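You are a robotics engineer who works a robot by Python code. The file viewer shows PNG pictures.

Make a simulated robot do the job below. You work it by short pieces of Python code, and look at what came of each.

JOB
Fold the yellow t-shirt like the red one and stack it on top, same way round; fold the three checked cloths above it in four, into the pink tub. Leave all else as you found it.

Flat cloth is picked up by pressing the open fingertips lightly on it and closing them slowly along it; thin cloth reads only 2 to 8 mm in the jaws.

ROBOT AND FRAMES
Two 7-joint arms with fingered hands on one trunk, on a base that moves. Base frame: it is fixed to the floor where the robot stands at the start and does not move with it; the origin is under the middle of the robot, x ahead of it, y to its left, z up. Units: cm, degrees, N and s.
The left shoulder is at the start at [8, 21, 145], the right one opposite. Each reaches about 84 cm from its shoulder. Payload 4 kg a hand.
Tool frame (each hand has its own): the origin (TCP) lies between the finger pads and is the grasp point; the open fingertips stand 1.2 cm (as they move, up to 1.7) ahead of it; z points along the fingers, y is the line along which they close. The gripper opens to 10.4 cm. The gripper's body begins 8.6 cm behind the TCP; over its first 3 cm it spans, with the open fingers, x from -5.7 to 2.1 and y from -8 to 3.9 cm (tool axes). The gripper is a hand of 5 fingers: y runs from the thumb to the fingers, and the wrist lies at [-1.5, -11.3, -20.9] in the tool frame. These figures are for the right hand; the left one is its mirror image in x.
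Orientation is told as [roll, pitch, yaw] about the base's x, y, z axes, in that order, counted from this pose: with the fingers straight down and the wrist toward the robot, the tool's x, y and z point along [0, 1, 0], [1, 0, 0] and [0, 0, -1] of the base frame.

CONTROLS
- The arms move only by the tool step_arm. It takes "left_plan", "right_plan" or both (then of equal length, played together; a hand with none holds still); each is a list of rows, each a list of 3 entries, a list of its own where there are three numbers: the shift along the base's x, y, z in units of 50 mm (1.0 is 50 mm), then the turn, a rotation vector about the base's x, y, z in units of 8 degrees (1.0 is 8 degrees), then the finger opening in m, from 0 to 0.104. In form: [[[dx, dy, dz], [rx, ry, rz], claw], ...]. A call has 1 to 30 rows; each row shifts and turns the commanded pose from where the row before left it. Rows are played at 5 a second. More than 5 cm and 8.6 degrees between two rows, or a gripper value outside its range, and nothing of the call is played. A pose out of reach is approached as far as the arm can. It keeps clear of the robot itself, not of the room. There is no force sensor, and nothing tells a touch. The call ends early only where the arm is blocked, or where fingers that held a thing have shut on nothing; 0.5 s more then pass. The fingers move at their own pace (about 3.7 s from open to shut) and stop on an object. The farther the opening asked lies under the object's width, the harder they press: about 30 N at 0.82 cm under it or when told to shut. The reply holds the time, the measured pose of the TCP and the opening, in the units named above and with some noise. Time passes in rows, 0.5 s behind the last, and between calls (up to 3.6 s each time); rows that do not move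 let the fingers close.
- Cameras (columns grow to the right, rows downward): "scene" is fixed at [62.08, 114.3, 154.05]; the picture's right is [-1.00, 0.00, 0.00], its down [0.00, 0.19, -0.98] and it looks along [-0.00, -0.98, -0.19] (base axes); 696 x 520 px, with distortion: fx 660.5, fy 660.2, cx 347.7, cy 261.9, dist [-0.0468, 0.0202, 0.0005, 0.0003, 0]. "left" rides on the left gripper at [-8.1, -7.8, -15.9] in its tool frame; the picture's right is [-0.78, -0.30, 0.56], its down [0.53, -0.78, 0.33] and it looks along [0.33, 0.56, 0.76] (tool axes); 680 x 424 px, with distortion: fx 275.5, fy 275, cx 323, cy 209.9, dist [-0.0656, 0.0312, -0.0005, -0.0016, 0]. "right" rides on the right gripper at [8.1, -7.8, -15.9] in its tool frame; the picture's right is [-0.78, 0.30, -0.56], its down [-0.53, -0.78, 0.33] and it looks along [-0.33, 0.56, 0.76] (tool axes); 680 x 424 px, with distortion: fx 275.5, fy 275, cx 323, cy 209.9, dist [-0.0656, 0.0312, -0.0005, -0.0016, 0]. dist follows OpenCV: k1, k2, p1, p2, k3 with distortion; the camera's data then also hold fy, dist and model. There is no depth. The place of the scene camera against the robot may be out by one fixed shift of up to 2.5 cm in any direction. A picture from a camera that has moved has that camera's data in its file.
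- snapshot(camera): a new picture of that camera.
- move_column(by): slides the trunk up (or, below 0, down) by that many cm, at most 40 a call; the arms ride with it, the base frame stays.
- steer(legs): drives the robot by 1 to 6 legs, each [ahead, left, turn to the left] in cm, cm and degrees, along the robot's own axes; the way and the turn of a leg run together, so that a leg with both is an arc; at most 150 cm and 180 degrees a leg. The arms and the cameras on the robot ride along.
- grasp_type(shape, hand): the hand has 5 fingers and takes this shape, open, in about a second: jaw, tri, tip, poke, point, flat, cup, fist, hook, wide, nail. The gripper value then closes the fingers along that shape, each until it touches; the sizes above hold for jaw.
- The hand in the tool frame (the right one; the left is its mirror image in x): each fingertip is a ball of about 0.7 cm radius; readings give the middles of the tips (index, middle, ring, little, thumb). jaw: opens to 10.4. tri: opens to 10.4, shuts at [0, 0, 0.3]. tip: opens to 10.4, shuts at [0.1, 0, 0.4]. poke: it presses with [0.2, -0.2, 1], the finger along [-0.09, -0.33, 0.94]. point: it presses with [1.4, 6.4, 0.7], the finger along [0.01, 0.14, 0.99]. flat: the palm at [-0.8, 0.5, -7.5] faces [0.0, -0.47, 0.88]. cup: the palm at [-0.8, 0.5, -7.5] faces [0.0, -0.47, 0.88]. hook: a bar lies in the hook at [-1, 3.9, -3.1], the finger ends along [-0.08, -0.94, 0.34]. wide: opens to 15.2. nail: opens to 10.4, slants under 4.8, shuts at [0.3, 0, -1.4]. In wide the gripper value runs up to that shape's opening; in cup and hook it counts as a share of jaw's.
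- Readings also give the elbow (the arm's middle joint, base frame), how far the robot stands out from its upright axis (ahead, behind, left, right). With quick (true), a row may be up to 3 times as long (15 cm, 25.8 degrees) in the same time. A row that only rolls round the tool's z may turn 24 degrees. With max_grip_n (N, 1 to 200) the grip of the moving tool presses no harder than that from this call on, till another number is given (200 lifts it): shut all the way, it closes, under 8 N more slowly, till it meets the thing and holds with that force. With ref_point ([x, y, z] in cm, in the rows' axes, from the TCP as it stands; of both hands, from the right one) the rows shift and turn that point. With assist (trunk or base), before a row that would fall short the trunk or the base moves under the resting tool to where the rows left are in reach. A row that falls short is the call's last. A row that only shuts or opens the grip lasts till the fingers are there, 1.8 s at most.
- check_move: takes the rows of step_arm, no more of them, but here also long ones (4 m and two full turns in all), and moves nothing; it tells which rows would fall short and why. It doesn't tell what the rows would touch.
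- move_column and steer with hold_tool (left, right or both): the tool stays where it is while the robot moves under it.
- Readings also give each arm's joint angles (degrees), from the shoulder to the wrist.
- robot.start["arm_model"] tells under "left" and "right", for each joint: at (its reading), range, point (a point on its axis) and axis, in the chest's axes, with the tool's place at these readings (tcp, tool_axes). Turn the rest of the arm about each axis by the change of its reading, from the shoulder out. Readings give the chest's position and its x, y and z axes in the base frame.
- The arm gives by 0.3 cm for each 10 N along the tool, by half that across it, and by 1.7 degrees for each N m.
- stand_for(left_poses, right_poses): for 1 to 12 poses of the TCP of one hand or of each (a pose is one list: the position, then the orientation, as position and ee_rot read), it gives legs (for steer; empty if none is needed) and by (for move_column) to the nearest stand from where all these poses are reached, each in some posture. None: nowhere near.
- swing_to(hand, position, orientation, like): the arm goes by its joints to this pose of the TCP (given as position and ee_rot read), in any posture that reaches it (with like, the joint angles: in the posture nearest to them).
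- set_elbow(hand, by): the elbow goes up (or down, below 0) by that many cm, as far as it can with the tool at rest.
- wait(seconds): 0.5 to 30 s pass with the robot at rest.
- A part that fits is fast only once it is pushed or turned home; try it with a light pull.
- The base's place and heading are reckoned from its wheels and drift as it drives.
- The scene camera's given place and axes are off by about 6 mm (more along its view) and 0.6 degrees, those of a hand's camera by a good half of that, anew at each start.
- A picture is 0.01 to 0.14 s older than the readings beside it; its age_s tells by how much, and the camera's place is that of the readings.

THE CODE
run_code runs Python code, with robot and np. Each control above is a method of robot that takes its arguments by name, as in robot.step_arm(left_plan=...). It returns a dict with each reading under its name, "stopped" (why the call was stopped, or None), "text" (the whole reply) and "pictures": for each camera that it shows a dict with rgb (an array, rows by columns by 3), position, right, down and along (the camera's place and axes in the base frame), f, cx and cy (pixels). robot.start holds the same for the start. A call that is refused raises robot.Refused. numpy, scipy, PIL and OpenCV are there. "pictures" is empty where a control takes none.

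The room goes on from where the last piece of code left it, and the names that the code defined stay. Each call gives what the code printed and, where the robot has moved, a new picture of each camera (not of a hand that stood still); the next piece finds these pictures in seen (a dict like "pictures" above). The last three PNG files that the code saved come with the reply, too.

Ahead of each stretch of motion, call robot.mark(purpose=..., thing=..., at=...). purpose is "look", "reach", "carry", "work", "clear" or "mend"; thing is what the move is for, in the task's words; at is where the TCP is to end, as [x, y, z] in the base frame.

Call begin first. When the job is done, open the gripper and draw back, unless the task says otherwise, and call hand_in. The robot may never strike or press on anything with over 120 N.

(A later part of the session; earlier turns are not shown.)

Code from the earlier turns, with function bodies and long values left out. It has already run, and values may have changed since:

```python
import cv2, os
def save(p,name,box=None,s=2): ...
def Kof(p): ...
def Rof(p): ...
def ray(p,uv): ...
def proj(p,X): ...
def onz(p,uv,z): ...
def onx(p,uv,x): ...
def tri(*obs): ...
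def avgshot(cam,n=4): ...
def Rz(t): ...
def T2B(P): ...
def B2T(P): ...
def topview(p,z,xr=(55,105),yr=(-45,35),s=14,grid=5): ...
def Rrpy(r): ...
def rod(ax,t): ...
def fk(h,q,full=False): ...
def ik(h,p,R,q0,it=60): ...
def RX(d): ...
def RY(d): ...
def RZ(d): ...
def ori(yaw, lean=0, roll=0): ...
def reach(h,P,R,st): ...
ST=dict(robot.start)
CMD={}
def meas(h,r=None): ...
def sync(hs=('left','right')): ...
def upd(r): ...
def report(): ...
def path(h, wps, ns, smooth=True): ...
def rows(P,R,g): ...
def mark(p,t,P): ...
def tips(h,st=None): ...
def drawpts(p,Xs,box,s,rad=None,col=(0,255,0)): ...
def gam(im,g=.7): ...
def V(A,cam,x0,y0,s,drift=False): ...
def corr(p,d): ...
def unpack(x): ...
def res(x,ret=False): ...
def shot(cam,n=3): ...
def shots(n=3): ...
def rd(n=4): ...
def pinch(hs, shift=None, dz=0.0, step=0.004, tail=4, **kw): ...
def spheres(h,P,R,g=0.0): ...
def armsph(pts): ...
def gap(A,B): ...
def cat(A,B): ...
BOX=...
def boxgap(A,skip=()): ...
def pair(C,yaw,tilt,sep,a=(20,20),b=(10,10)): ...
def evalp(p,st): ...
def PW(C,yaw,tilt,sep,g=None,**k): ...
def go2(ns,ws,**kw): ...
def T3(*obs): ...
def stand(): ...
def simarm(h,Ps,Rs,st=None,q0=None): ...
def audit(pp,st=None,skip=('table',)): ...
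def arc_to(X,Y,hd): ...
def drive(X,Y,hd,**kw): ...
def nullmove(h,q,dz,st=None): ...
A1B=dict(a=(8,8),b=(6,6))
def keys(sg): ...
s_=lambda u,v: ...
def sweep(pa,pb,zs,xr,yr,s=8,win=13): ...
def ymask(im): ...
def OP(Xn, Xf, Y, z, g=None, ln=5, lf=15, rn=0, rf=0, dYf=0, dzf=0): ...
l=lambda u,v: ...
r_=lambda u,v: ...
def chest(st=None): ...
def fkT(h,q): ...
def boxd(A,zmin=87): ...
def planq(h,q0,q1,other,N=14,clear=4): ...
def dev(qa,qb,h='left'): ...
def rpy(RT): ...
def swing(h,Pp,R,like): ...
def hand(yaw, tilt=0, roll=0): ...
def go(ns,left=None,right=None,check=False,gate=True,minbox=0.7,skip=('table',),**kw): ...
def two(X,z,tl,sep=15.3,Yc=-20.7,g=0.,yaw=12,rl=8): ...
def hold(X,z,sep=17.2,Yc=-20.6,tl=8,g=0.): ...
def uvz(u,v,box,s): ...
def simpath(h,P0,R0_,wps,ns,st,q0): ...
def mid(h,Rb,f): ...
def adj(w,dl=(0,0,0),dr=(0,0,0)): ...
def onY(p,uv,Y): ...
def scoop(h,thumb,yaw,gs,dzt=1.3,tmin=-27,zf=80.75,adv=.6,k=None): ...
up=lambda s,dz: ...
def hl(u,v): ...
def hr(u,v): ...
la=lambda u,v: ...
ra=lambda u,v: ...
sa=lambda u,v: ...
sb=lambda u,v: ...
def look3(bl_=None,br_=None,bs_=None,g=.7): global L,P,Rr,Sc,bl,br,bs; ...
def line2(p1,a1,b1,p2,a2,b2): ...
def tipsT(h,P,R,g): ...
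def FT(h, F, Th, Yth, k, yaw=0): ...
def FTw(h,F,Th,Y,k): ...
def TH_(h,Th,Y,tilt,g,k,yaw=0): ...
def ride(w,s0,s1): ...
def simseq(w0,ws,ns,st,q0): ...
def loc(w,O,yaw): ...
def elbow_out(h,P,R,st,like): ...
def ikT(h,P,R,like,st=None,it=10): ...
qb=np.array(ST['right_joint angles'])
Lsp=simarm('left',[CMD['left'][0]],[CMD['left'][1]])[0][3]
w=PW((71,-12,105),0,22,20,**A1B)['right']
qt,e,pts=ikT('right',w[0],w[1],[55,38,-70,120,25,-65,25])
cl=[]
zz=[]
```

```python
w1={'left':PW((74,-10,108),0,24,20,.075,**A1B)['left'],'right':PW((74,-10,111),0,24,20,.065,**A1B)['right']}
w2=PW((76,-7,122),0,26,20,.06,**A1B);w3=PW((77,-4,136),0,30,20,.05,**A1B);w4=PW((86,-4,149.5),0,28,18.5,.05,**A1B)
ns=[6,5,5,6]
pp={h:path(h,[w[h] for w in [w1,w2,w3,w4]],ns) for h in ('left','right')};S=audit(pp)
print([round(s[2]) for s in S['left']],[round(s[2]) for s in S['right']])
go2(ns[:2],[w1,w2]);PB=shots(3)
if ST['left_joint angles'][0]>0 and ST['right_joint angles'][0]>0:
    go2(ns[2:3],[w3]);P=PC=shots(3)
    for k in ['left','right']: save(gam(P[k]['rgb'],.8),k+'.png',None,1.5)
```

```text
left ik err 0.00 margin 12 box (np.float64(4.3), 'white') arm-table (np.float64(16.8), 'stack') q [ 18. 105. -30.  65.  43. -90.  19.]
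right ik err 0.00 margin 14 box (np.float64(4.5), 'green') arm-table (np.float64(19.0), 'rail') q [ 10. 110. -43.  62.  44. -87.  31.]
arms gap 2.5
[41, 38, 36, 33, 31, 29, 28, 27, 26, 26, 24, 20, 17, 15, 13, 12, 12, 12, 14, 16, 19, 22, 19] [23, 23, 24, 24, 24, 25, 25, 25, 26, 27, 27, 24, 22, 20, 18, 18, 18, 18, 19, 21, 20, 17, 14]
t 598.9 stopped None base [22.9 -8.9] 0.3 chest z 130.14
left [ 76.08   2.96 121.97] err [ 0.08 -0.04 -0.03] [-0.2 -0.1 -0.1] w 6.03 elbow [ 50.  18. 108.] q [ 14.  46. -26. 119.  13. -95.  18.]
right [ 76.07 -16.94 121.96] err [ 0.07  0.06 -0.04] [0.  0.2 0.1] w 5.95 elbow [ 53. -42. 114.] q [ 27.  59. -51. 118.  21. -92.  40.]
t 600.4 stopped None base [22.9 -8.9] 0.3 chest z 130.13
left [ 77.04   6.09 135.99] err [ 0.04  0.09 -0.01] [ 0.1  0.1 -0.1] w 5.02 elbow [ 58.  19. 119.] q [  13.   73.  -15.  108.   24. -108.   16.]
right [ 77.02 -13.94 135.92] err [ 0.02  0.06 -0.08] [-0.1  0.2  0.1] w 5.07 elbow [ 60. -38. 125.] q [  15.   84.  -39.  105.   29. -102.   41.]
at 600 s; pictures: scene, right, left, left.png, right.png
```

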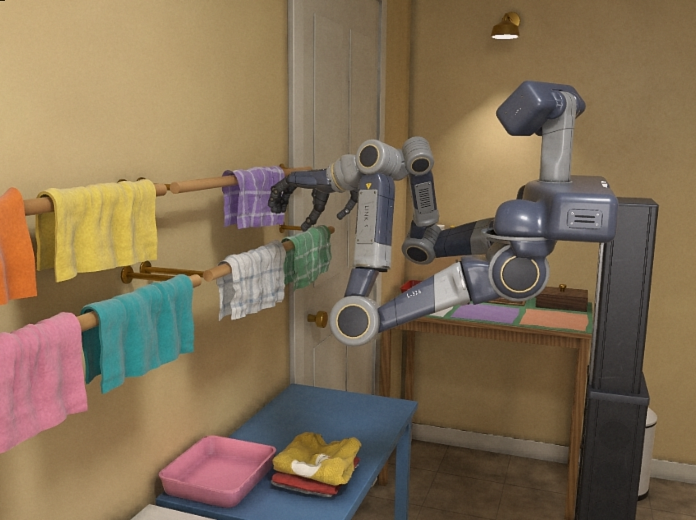

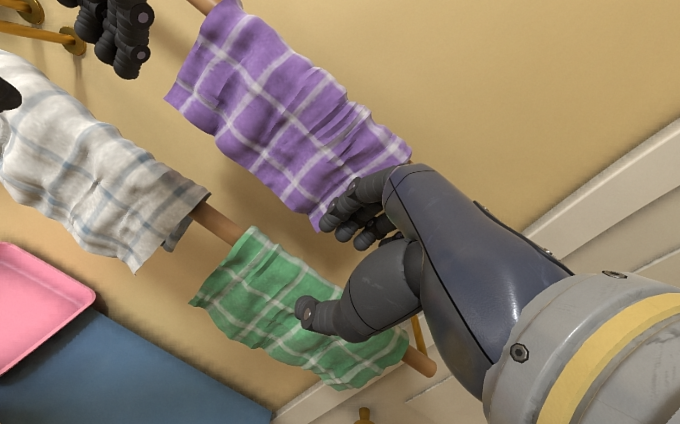

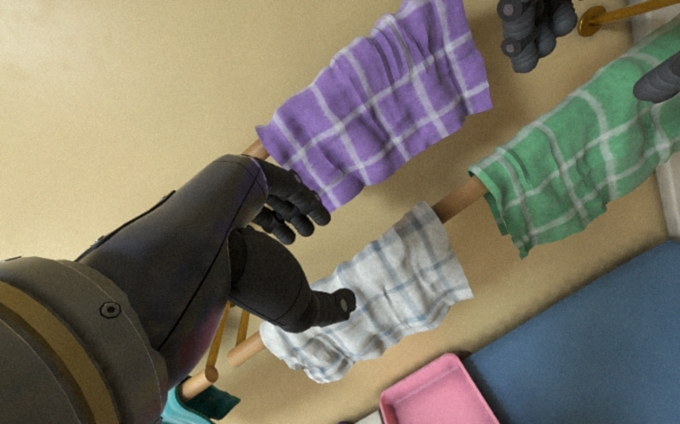

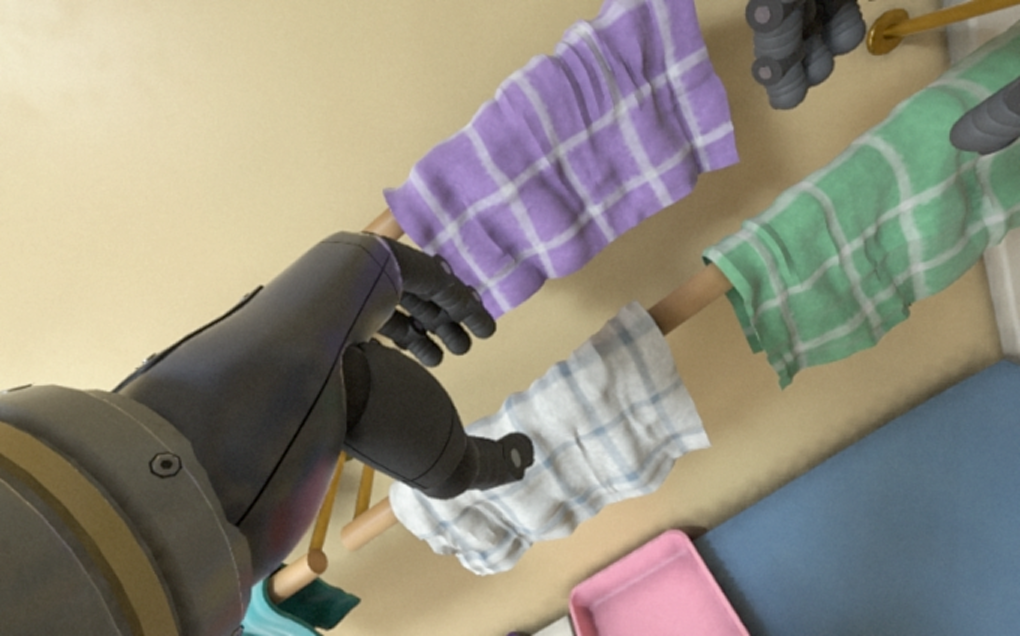

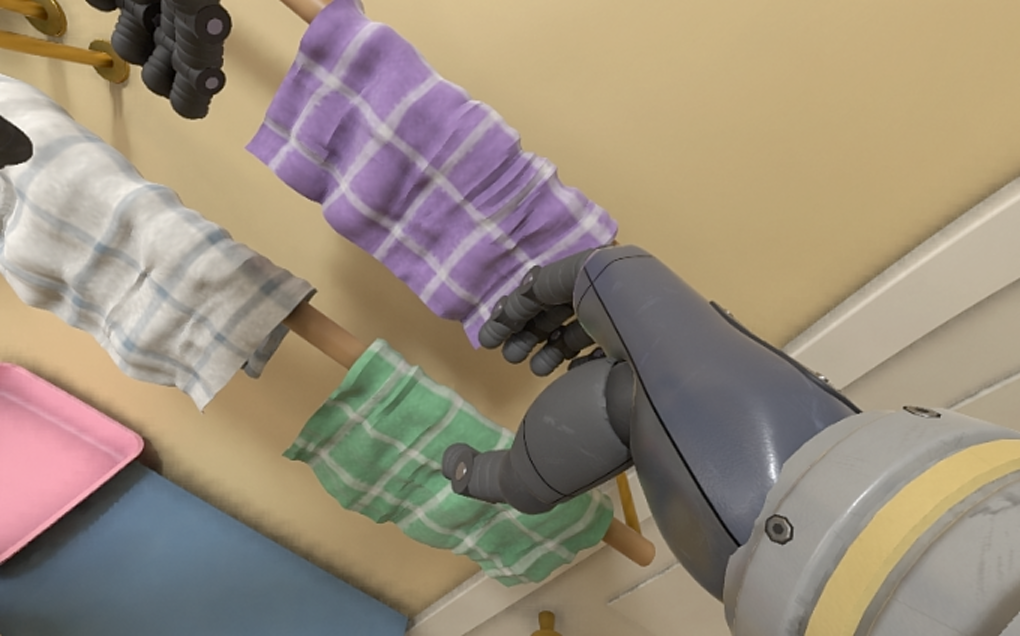

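```python
w4=PW((86.5,-4,150),0,30,18.5,.05,**A1B)
w35=PW((81,-4,145),0,31,19,.05,**A1B)
go2([4,3],[w35,w4]);P=PD=shots(3)
for k in ['left','right']: save(gam(P[k]['rgb'],.8),k+'.png',None,1.5)
save(P['scene']['rgb'],'s.png',(190,100,400,300),5)
```

```text
t 602.4 stopped None base [22.9 -8.9] 0.3 chest z 130.14
left [ 86.58   5.28 150.  ] err [0.08 0.03 0.  ] [ 0.1 -0.1  0.2] w 5.02 elbow [ 60.  17. 134.] q [  7. 100. -14.  67.  24. -95.   9.]
right [ 86.5  -13.18 149.98] err [ 0.    0.07 -0.02] [0.1 0.  0.2] w 5.07 elbow [ 60. -33. 137.] q [  5. 106. -34.  64.  33. -90.  26.]
at 602 s; pictures: scene, right, left, left.png, right.png, s.png
```

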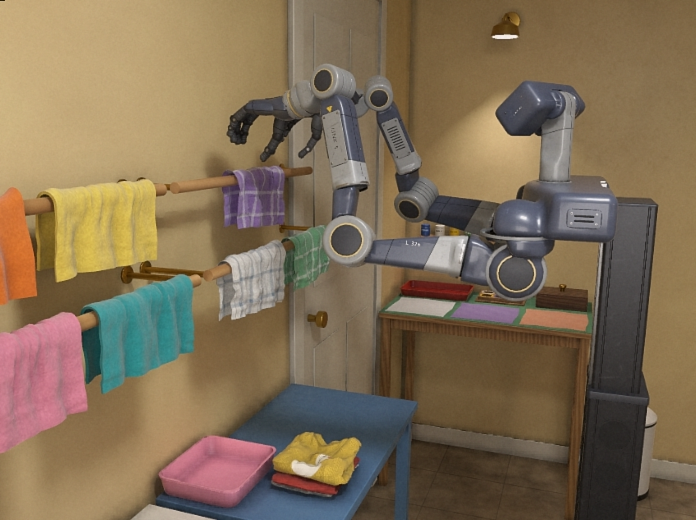

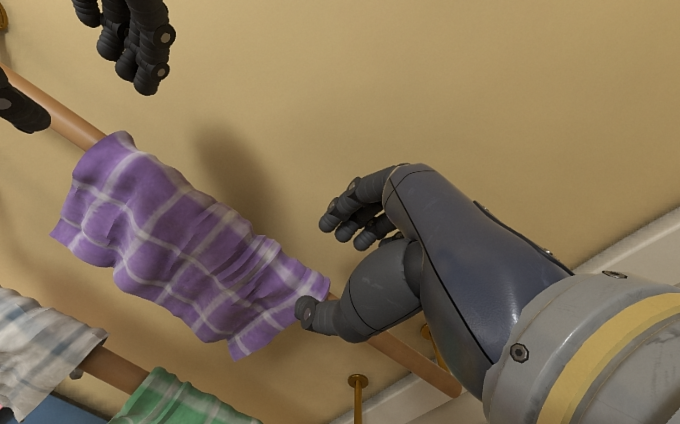

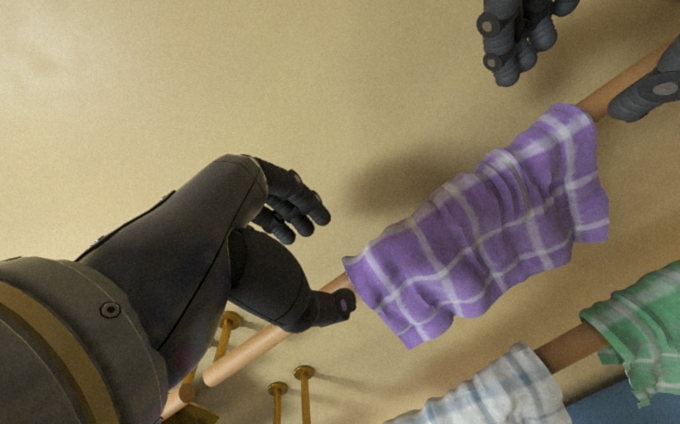

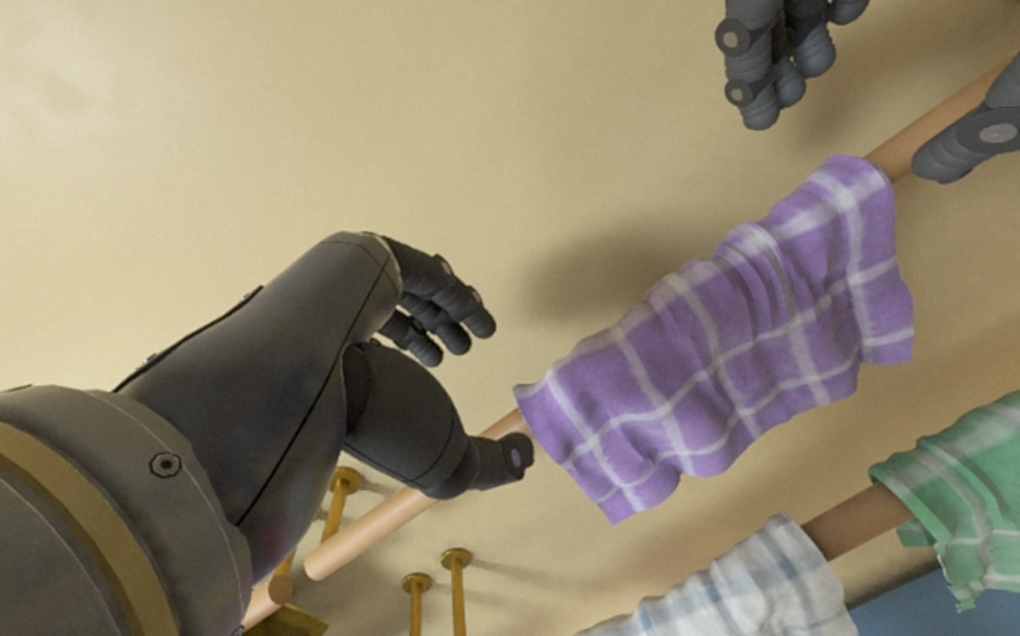

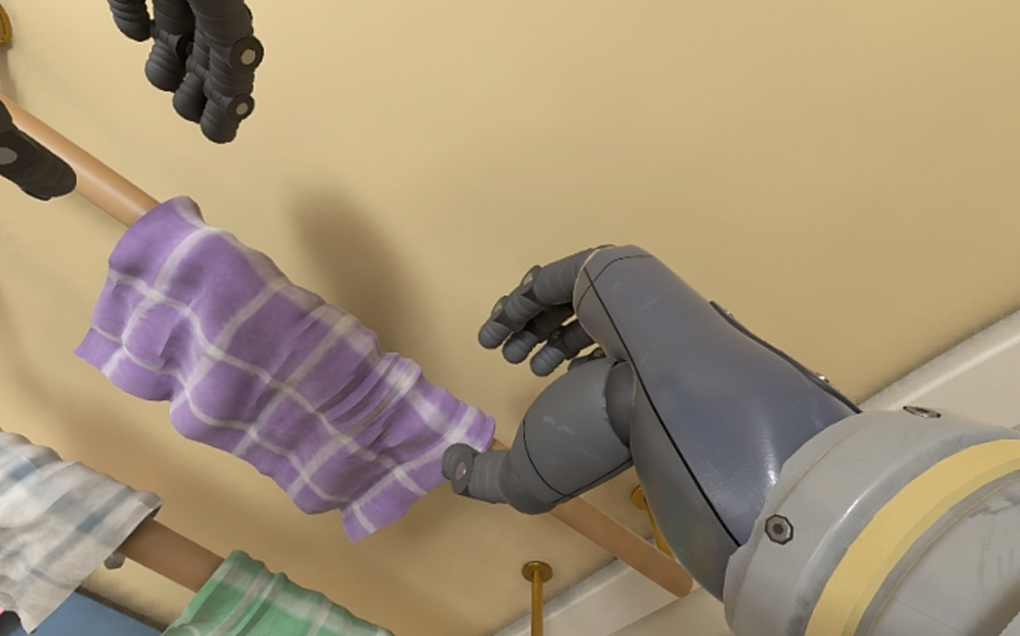

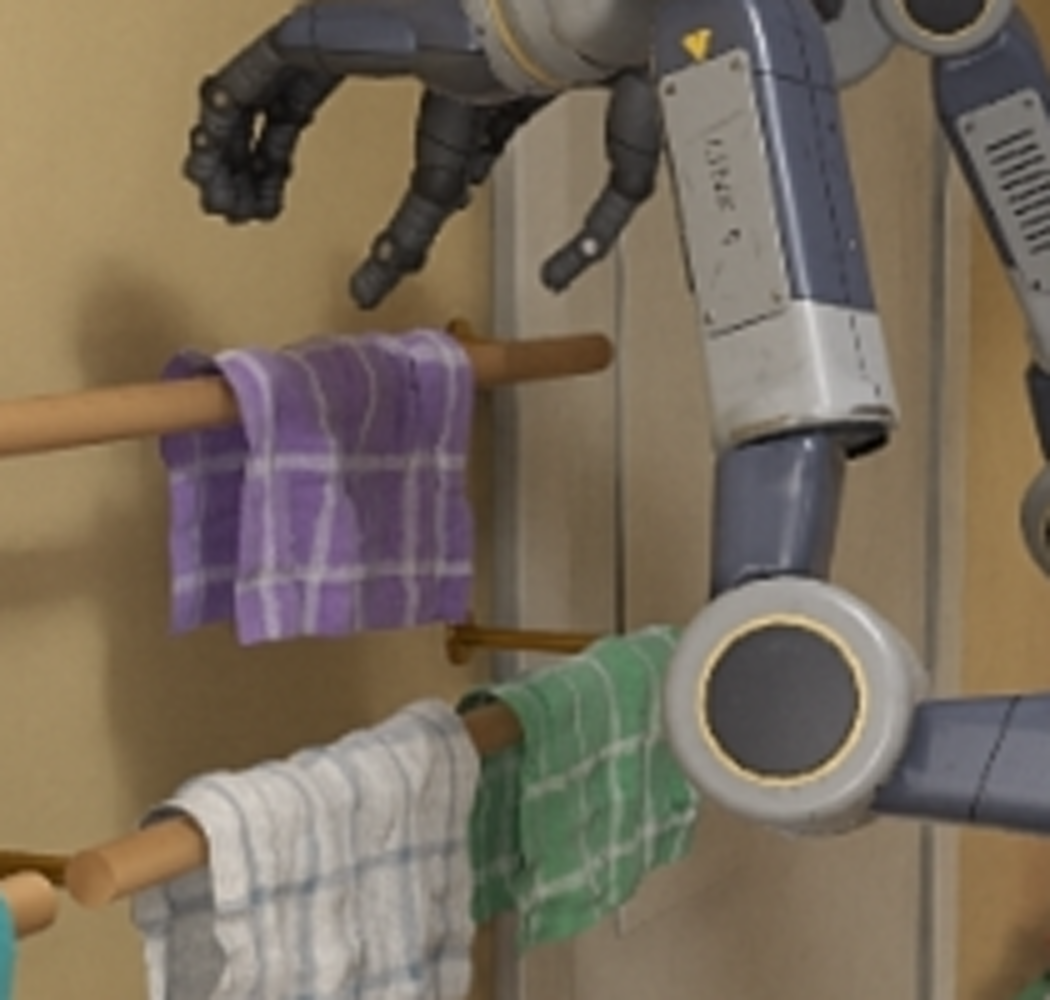

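```python
def frontview(p,X,yr,zr,s=14,grid=2):
    ys=yr[1]-(np.arange(int((yr[1]-yr[0])*s))+.5)/s;zs=zr[1]-(np.arange(int((zr[1]-zr[0])*s))+.5)/s
    Y,Z=np.meshgrid(ys,zs);Pw=T2B(np.stack([np.full_like(Y,X),Y,Z],-1).reshape(-1,3))
    Xc=(Pw-np.array(p['position']))@Rof(p).T
    zc=np.maximum(Xc[:,2],1e-3);x=Xc[:,0]/zc;y=Xc[:,1]/zc;r2=x*x+y*y;k1,k2,p1,p2,k3=p['dist'];f=1+k1*r2+k2*r2*r2
    u=p['f']*(x*f+2*p1*x*y+p2*(r2+2*x*x))+p['cx'];v=p['fy']*(y*f+p1*(r2+2*y*y)+2*p2*x*y)+p['cy'];u[(Xc[:,2]<=0)|(r2>4)]=-10
    im=cv2.remap(np.ascontiguousarray(p['rgb']),u.reshape(Y.shape).astype(np.float32),v.reshape(Y.shape).astype(np.float32),cv2.INTER_CUBIC)
    ov=im.copy()
    for g in np.arange(np.ceil(zr[0]/grid)*grid,zr[1],grid): r=int((zr[1]-g)*s);cv2.line(ov,(0,r),(im.shape[1],r),(255,255,255),1)
    for g in np.arange(np.ceil(yr[0]/grid)*grid,yr[1],grid): r=int((yr[1]-g)*s);cv2.line(ov,(r,0),(r,im.shape[0]),(255,255,255),1)
    im=cv2.addWeighted(ov,.25,im,.75,0)
    for g in np.arange(np.ceil(zr[0]/grid)*grid,zr[1],grid): cv2.putText(im,'%g'%g,(2,int((zr[1]-g)*s)-2),0,.4,(255,255,255),1,cv2.LINE_AA)
    for g in np.arange(np.ceil(yr[0]/grid)*grid,yr[1],grid): cv2.putText(im,'%g'%g,(int((yr[1]-g)*s)+2,11),0,.4,(255,255,255),1,cv2.LINE_AA)
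    return im
rows_=[np.hstack([frontview(Q[c],91.5,(-22,14),(138,149),18) for c in ('left','right')]) for Q in (PB,PC,PD)]
save(gam(np.vstack(rows_),.8),'f.png',None,1.15)
for Q in (PB,PC,PD): print([B2T(Q[c]['position']).round(1) for c in ('left','right')])
rows_=[np.hstack([frontview(Q[c],85.5,(-36,26),(114,133),11) for c in ('left','right')]) for Q in (PB,PC,PD)]
save(gam(np.vstack(rows_),.8),'f2.png',None,1.1)
```

```text
[array([ 60.4,  -2.3, 132.8]), array([ 60.4, -11.4, 133.2])]
[array([ 60.7,   0.8, 145.8]), array([ 60.6,  -8.3, 146.1])]
[array([ 7.020e+01, -1.000e-01,  1.597e+02]), array([ 70.1,  -7.6, 160.1])]
at 602 s; pictures: f.png, f2.png
```

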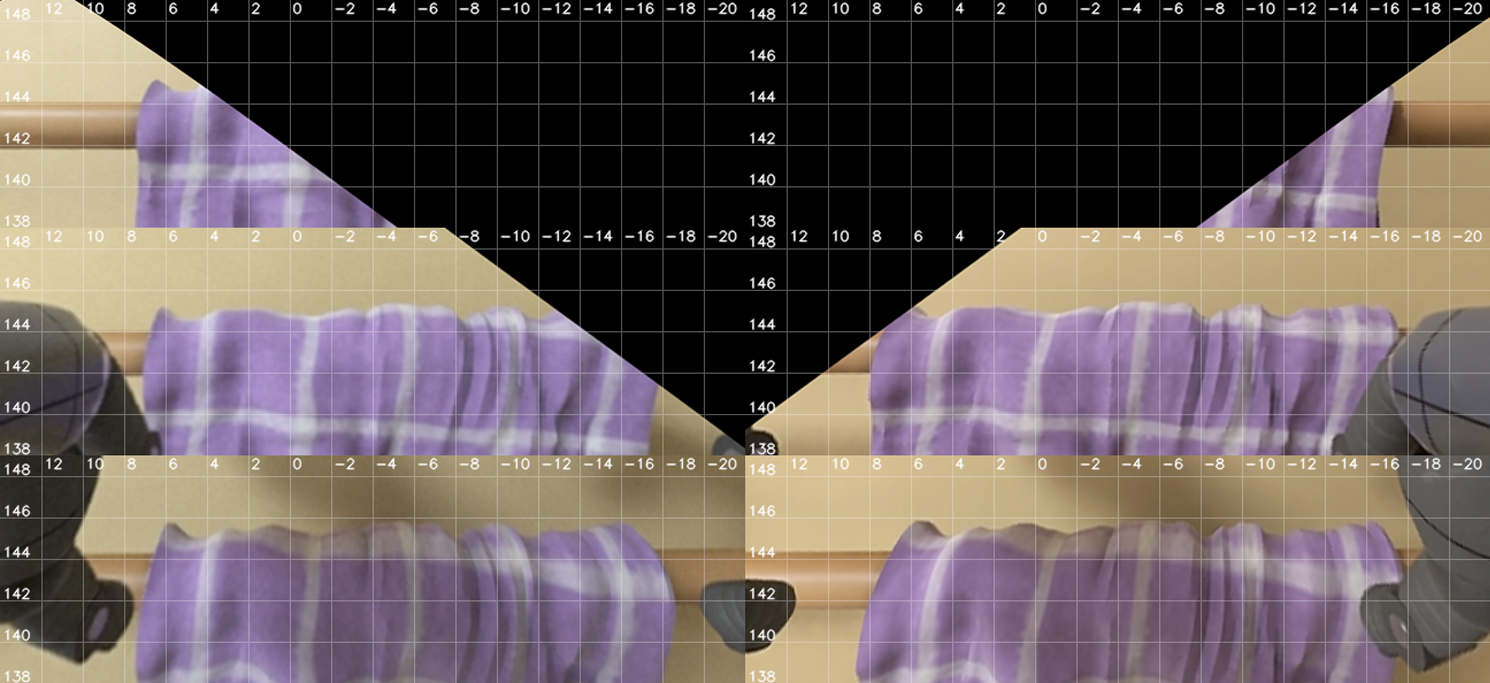

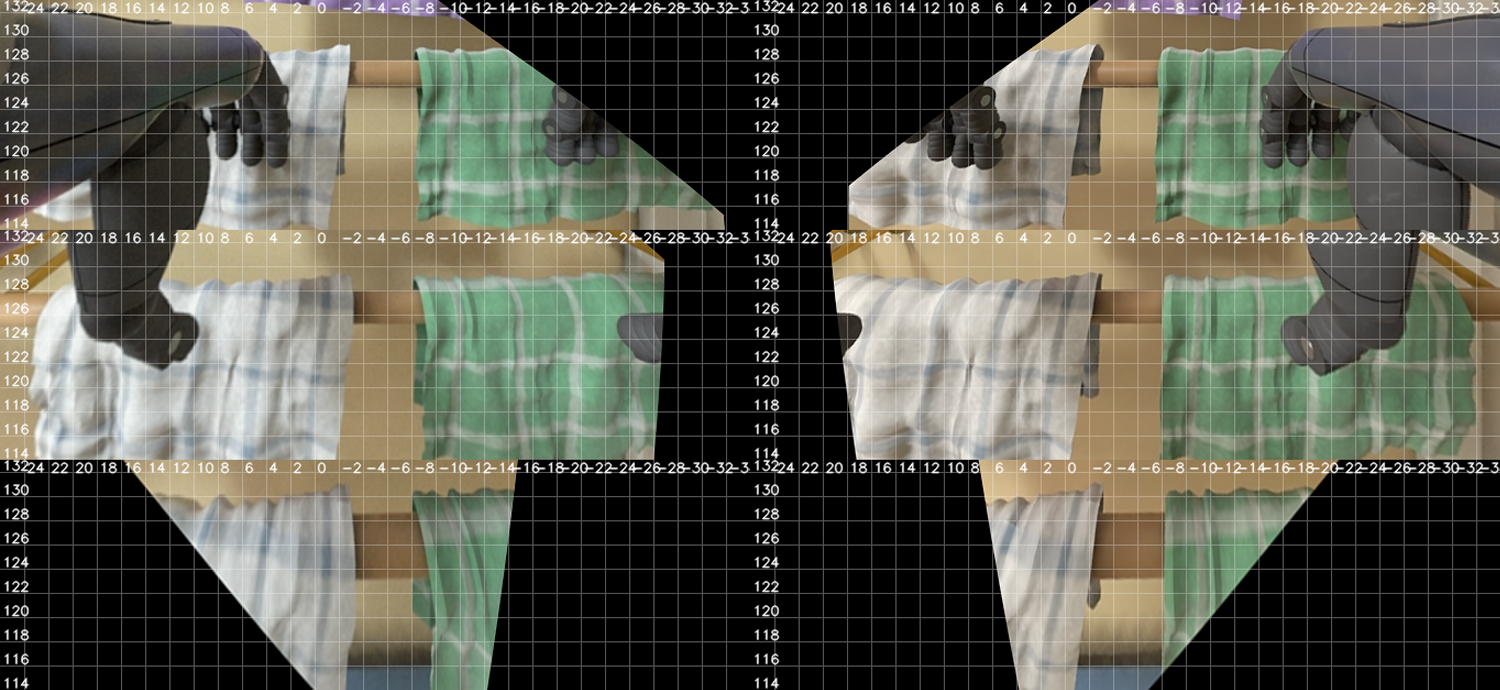

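```python
BOX['uprail']=((90.4,-37,141.9),(92.6,26,144));BOX['rail']=((84,-37,125.9),(86.2,26,128.1))
BOX['purple']=((89.3,-17.3,130),(94,7,145.3));BOX['white']=((82.8,-2.5,114.5),(87.6,23,129.3));BOX['green']=((82.8,-32,115),(87.6,-7.5,129.3))
KR=dict(a=(5,5),b=(8,8))
def railpose(h,ax,Y,tilt,d,k=KR):
    R=pair((0,0,0),0,tilt,18,**k)[h][1];u=np.array([-np.sin(np.radians(tilt)),0,np.cos(np.radians(tilt))])
    return np.array([ax[0],Y,ax[1]])+u*(d+.3),R
UP=(91.5,142.95);LO=(85.05,127.0)
TL={'left':25,'right':46};YY={'left':4.0,'right':-14.8}
wa={h:railpose(h,UP,YY[h],TL[h],5.0)+(.056,) for h in YY};wb={h:railpose(h,UP,YY[h],TL[h],.25)+(.056,) for h in YY}
ns=[4,5];pp={h:path(h,[w[h] for w in [wa,wb]],ns) for h in ('left','right')};S=audit(pp,skip=('table','purple','uprail'))
for h in YY: print(tipsT(h,wb[h][0],wb[h][1],5.6).round(1).tolist())
mark('reach','purple checked cloth',(91.3,-5.4,143.4))
go2(ns,[wa,wb],skip=('table','purple','uprail'))
look3(((200,100,600,380),2.8),((100,100,480,380),2.8),((200,110,330,240),8))
```

```text
left ik err 0.00 margin 21 box (np.float64(4.7), 'wall') arm-table (np.float64(15.9), 'white') q [  7.  94. -19.  60.  25. -87.  14.]
right ik err 0.00 margin 18 box (np.float64(6.0), 'wall') arm-table (np.float64(16.2), 'green') q [ 12.  85. -38.  80.  19. -69.  33.]
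arms gap 2.5
[[94.5, 3.1, 144.7], [94.7, 4.7, 144.5], [94.9, 6.4, 144.8], [94.5, 8.1, 146.0], [88.1, 4.3, 141.7]]
[[93.6, -13.9, 145.6], [94.0, -15.5, 145.6], [94.0, -17.2, 145.8], [93.2, -18.9, 146.8], [88.8, -15.1, 140.5]]
t 605.4 stopped None base [22.9 -8.9] 0.3 chest z 130.24
left [ 91.35   4.   143.4 ] err [ 0.08  0.   -0.05] [-0.  -0.   0.2] w 5.51 elbow [ 61.  16. 130.] q [  5.  93. -15.  62.  21. -89.  12.]
right [ 91.11 -14.73 143.33] err [ 0.01  0.07 -0.  ] [ 0.1  0.2 -0.2] w 5.49 elbow [ 60. -37. 127.] q [ 13.  86. -39.  81.  20. -71.  34.]
at 605 s; pictures: scene, right, left, l.png, r.png, s.png
```

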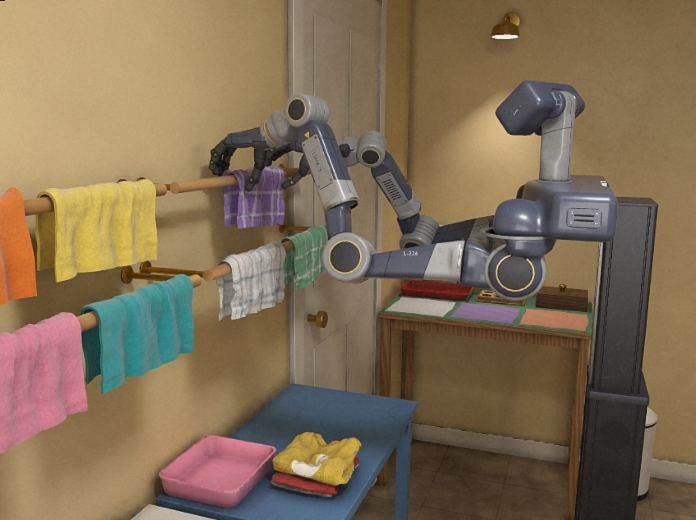

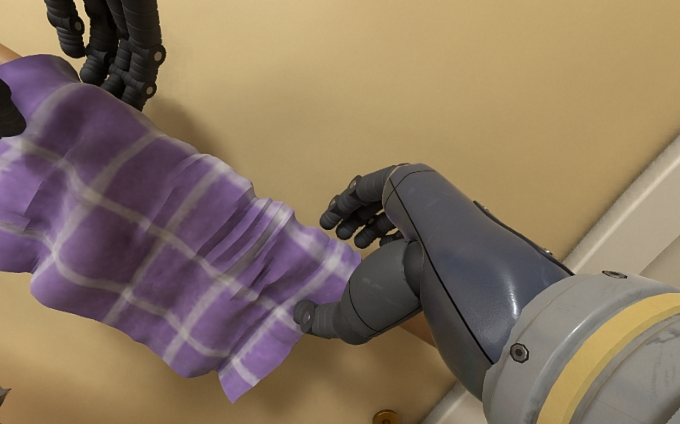

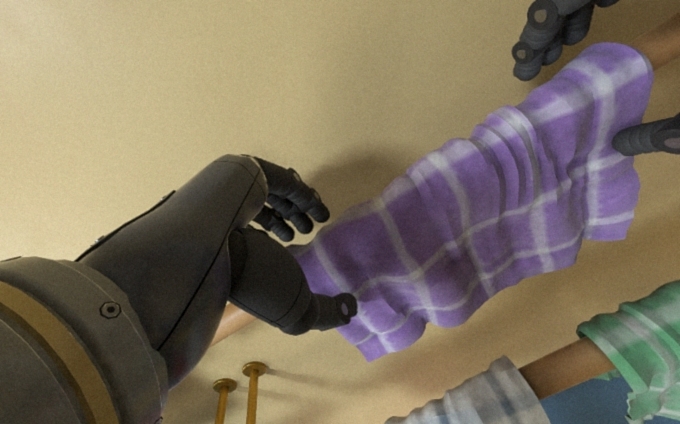

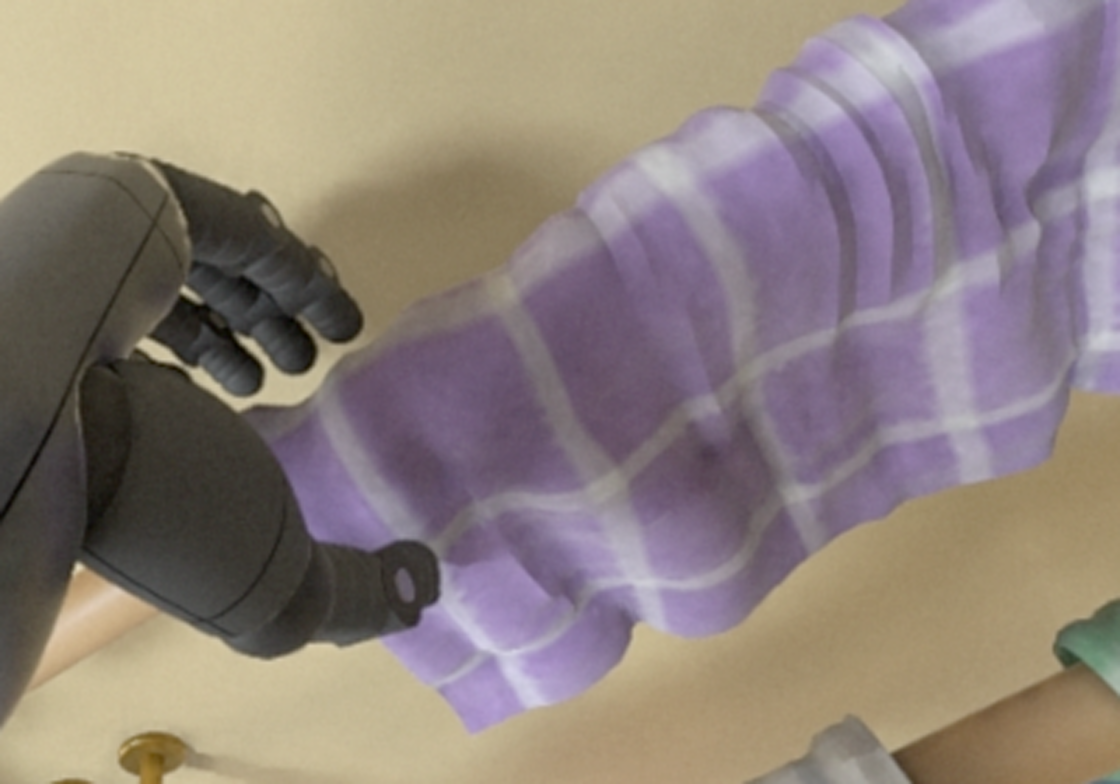

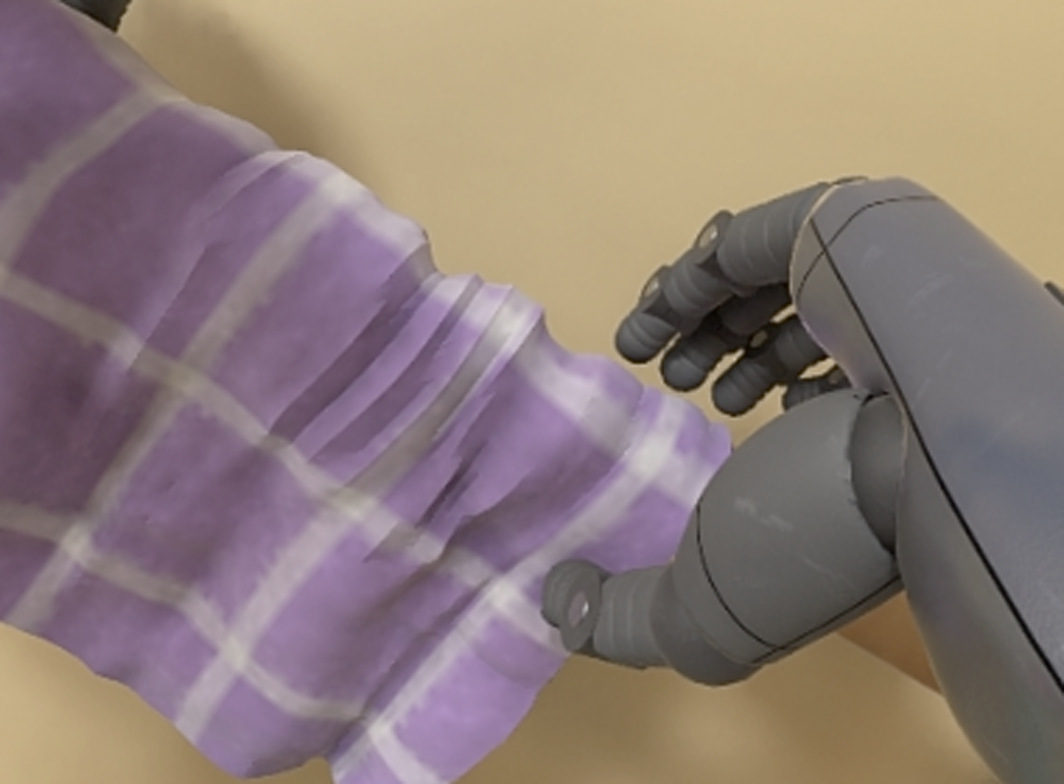

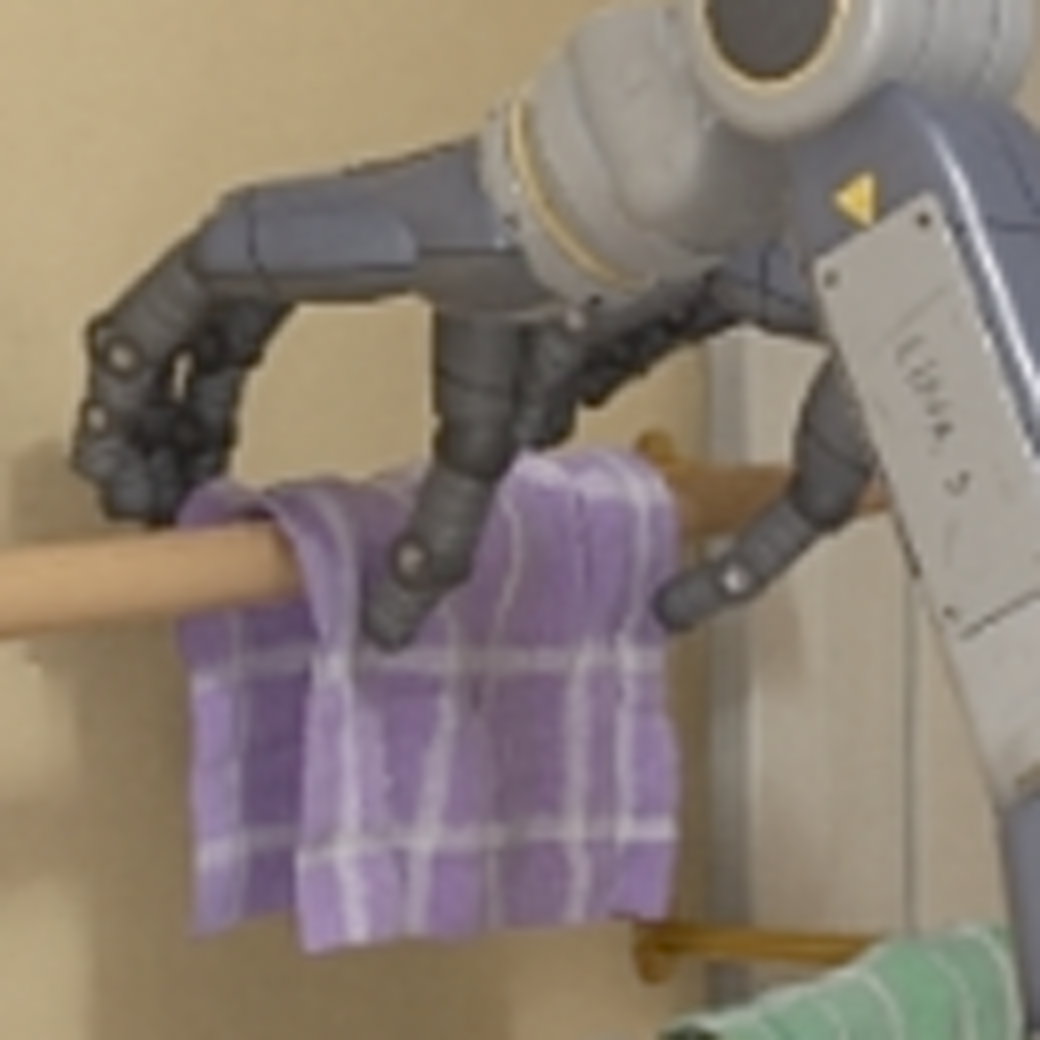

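```python
TL['left']=12;TL['right']=43
wc={h:railpose(h,UP,YY[h],TL[h],.3)+(.046,) for h in YY}
SK=('table','purple','uprail')
go2([2,6,2],[wc,{h:(None,None,.02) for h in YY},{h:(None,None,0.) for h in YY}],skip=SK,max_grip_n=9)
for h in YY:
    t=B2T(tips(h));print(h,t.round(2).tolist(),np.hypot(t[:,0]-UP[0],t[:,2]-UP[1]).round(2))
look3()
```

```text
t 609.4 stopped None base [22.9 -8.9] 0.3 chest z 130.26
left [ 91.43   4.04 143.6 ] err [0.06 0.04 0.06] [ 0.  -0.1  0.1] w 2.13 elbow [ 60.  14. 136.] q [  2. 105. -15.  41.  23. -94.  10.]
right [ 90.94 -14.77 143.62] err [-0.15  0.03  0.23] [-0.1 -0.  -0.1] w 2.13 elbow [ 60. -37. 128.] q [ 12.  88. -38.  79.  22. -73.  33.]
left [[93.19, 3.22, 143.67], [93.32, 4.92, 143.44], [93.21, 6.57, 143.56], [93.15, 8.4, 144.58], [89.83, 4.02, 142.92]] [1.84 1.88 1.81 2.32 1.67]
right [[92.36, -13.96, 144.6], [92.68, -15.68, 144.52], [92.6, -17.36, 144.62], [92.02, -18.95, 145.4], [90.0, -14.86, 142.47]] [1.86 1.96 2.   2.5  1.58]
at 610 s; pictures: scene, right, left, l.png, r.png, s.png
```

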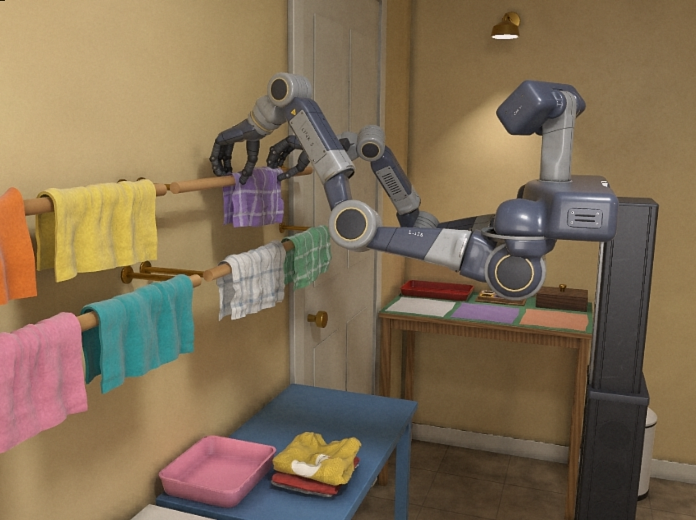

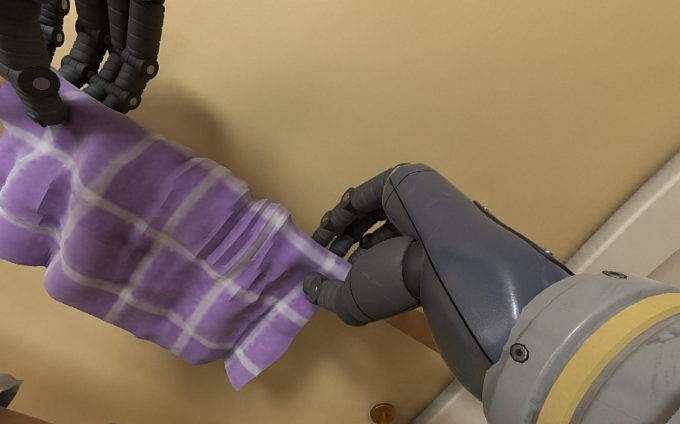

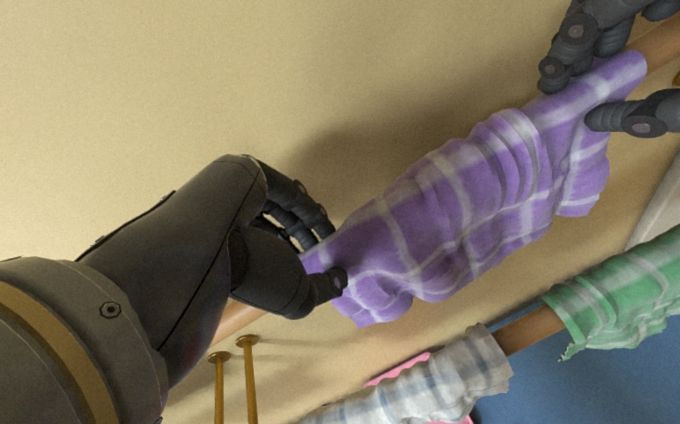

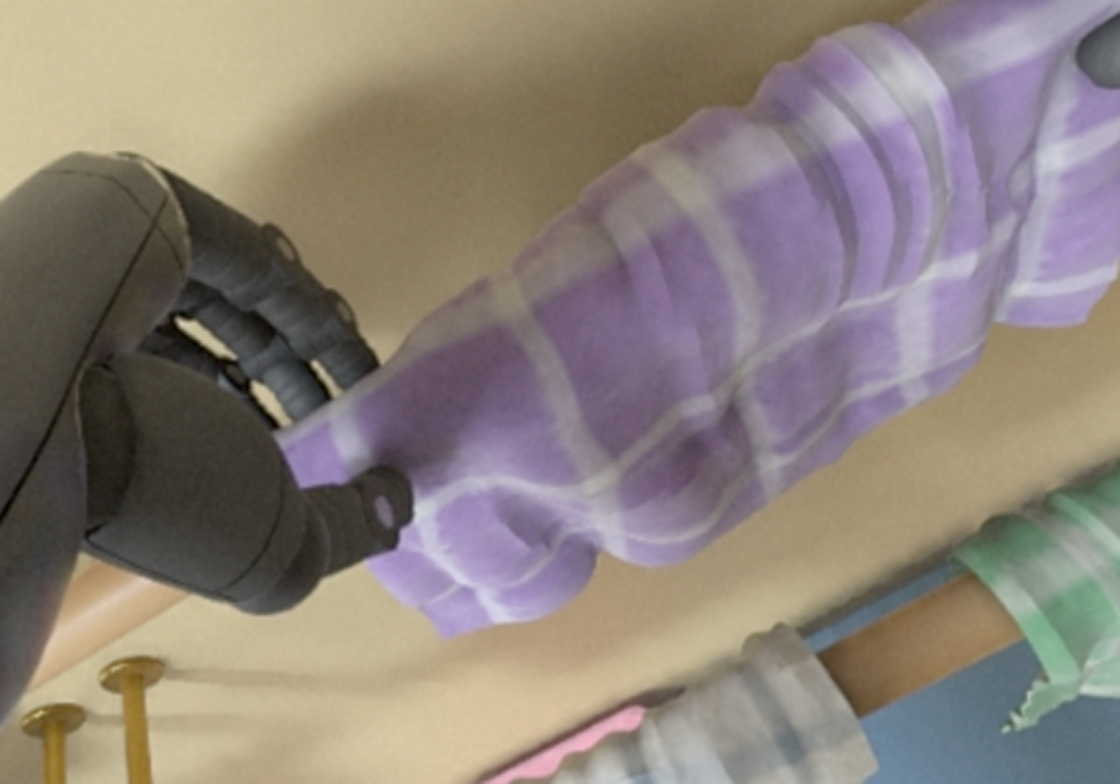

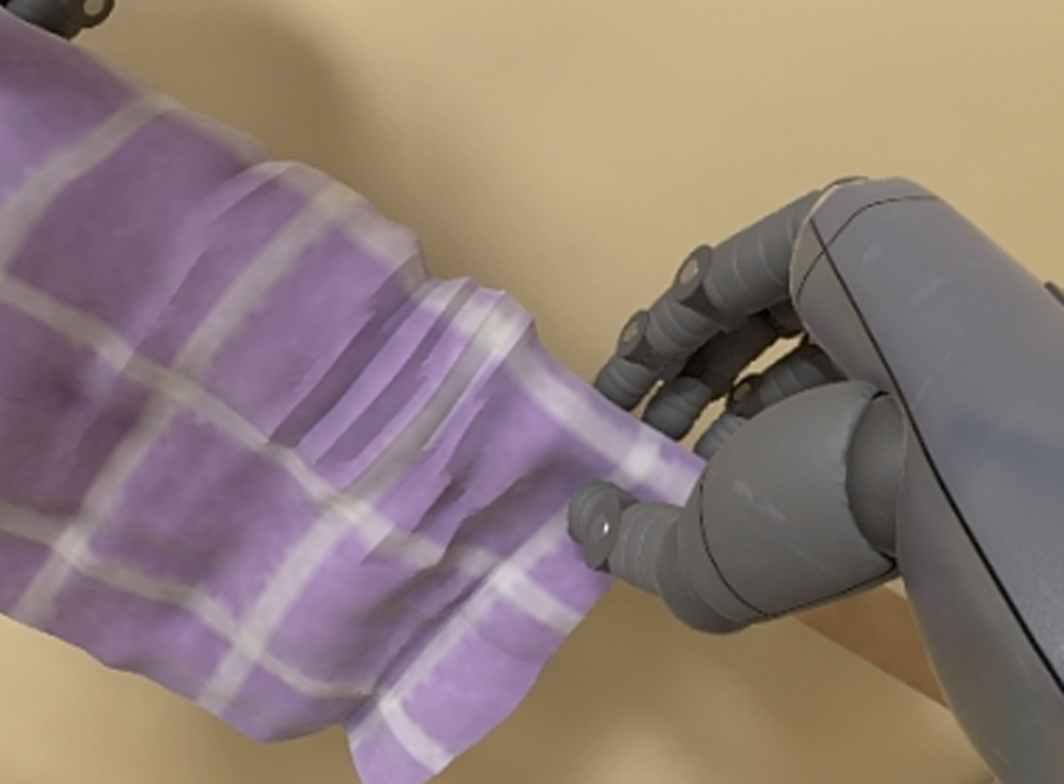

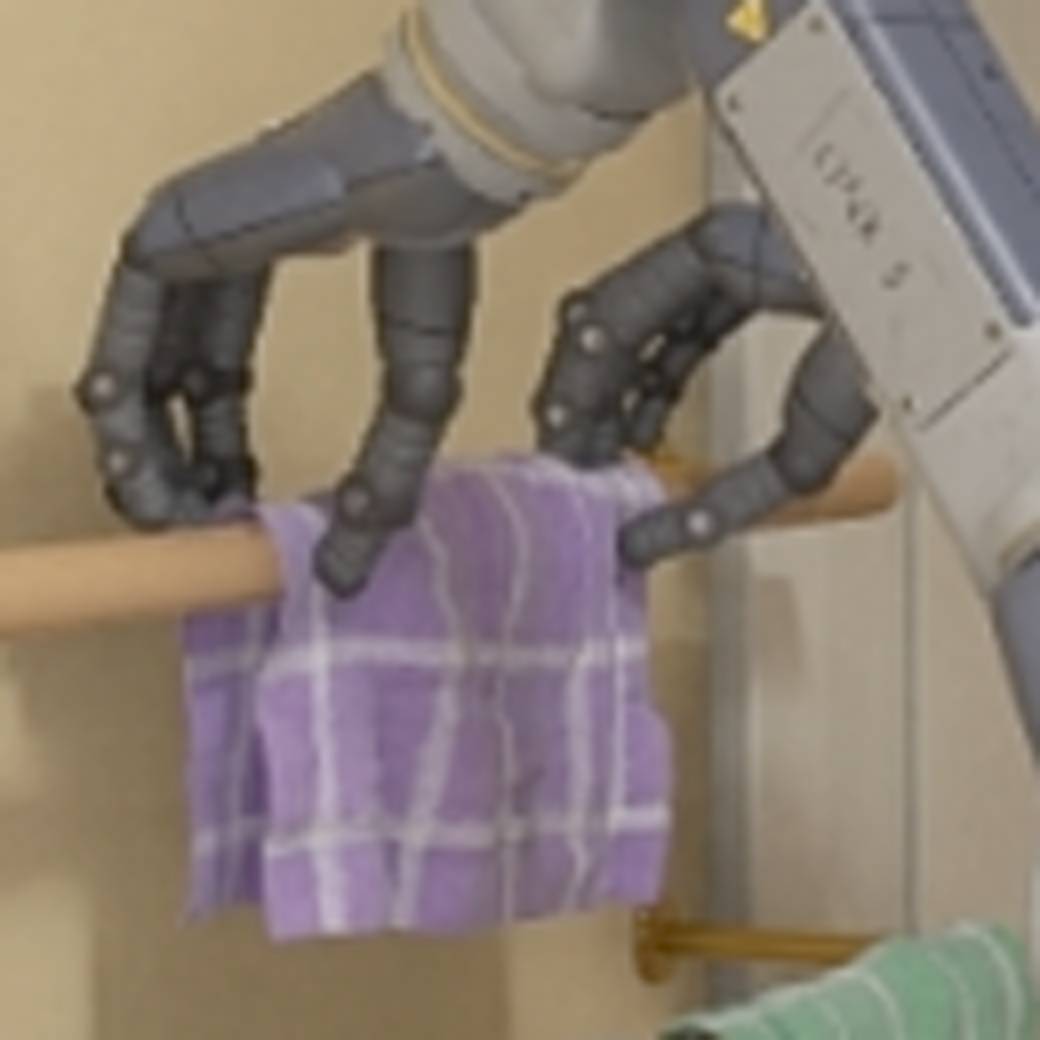

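```python
ds=[.9,1.35,1.6,1.85,2.5];ns=[3,4,4,3,3]
ws=[{h:railpose(h,UP,YY[h],TL[h],d)+(0.,) for h in YY} for d in ds]
try: go2(ns,ws,skip=SK,max_grip_n=9)
except RuntimeError as e: print('ERR',e);sync()
for h in YY:
    t=B2T(tips(h));print(h,t.round(2).tolist(),np.hypot(t[:,0]-UP[0],t[:,2]-UP[1]).round(2))
look3()
```

```text
t 614.7 stopped None base [22.9 -8.9] 0.3 chest z 130.24
left [ 90.99   4.1  145.68] err [ 0.07  0.1  -0.01] [0.  0.  0.1] w 0.75 elbow [ 60.  14. 138.] q [  2. 109. -14.  38.  23. -94.   9.]
right [ 89.57 -14.76 145.05] err [-0.02  0.04  0.05] [-0.1  0.2 -0.2] w 0.78 elbow [ 60. -37. 129.] q [ 12.  90. -37.  80.  23. -76.  33.]
left [[91.98, 3.44, 145.66], [92.07, 5.0, 145.5], [92.76, 6.63, 145.64], [91.96, 8.33, 146.5], [90.64, 4.09, 145.45]] [2.76 2.62 2.97 3.58 2.65]
right [[90.38, -14.07, 145.58], [90.66, -15.67, 145.48], [90.48, -17.4, 145.55], [90.06, -18.98, 146.3], [89.36, -14.64, 144.78]] [2.86 2.67 2.8  3.65 2.82]
at 615 s; pictures: scene, right, left, l.png, r.png, s.png
```

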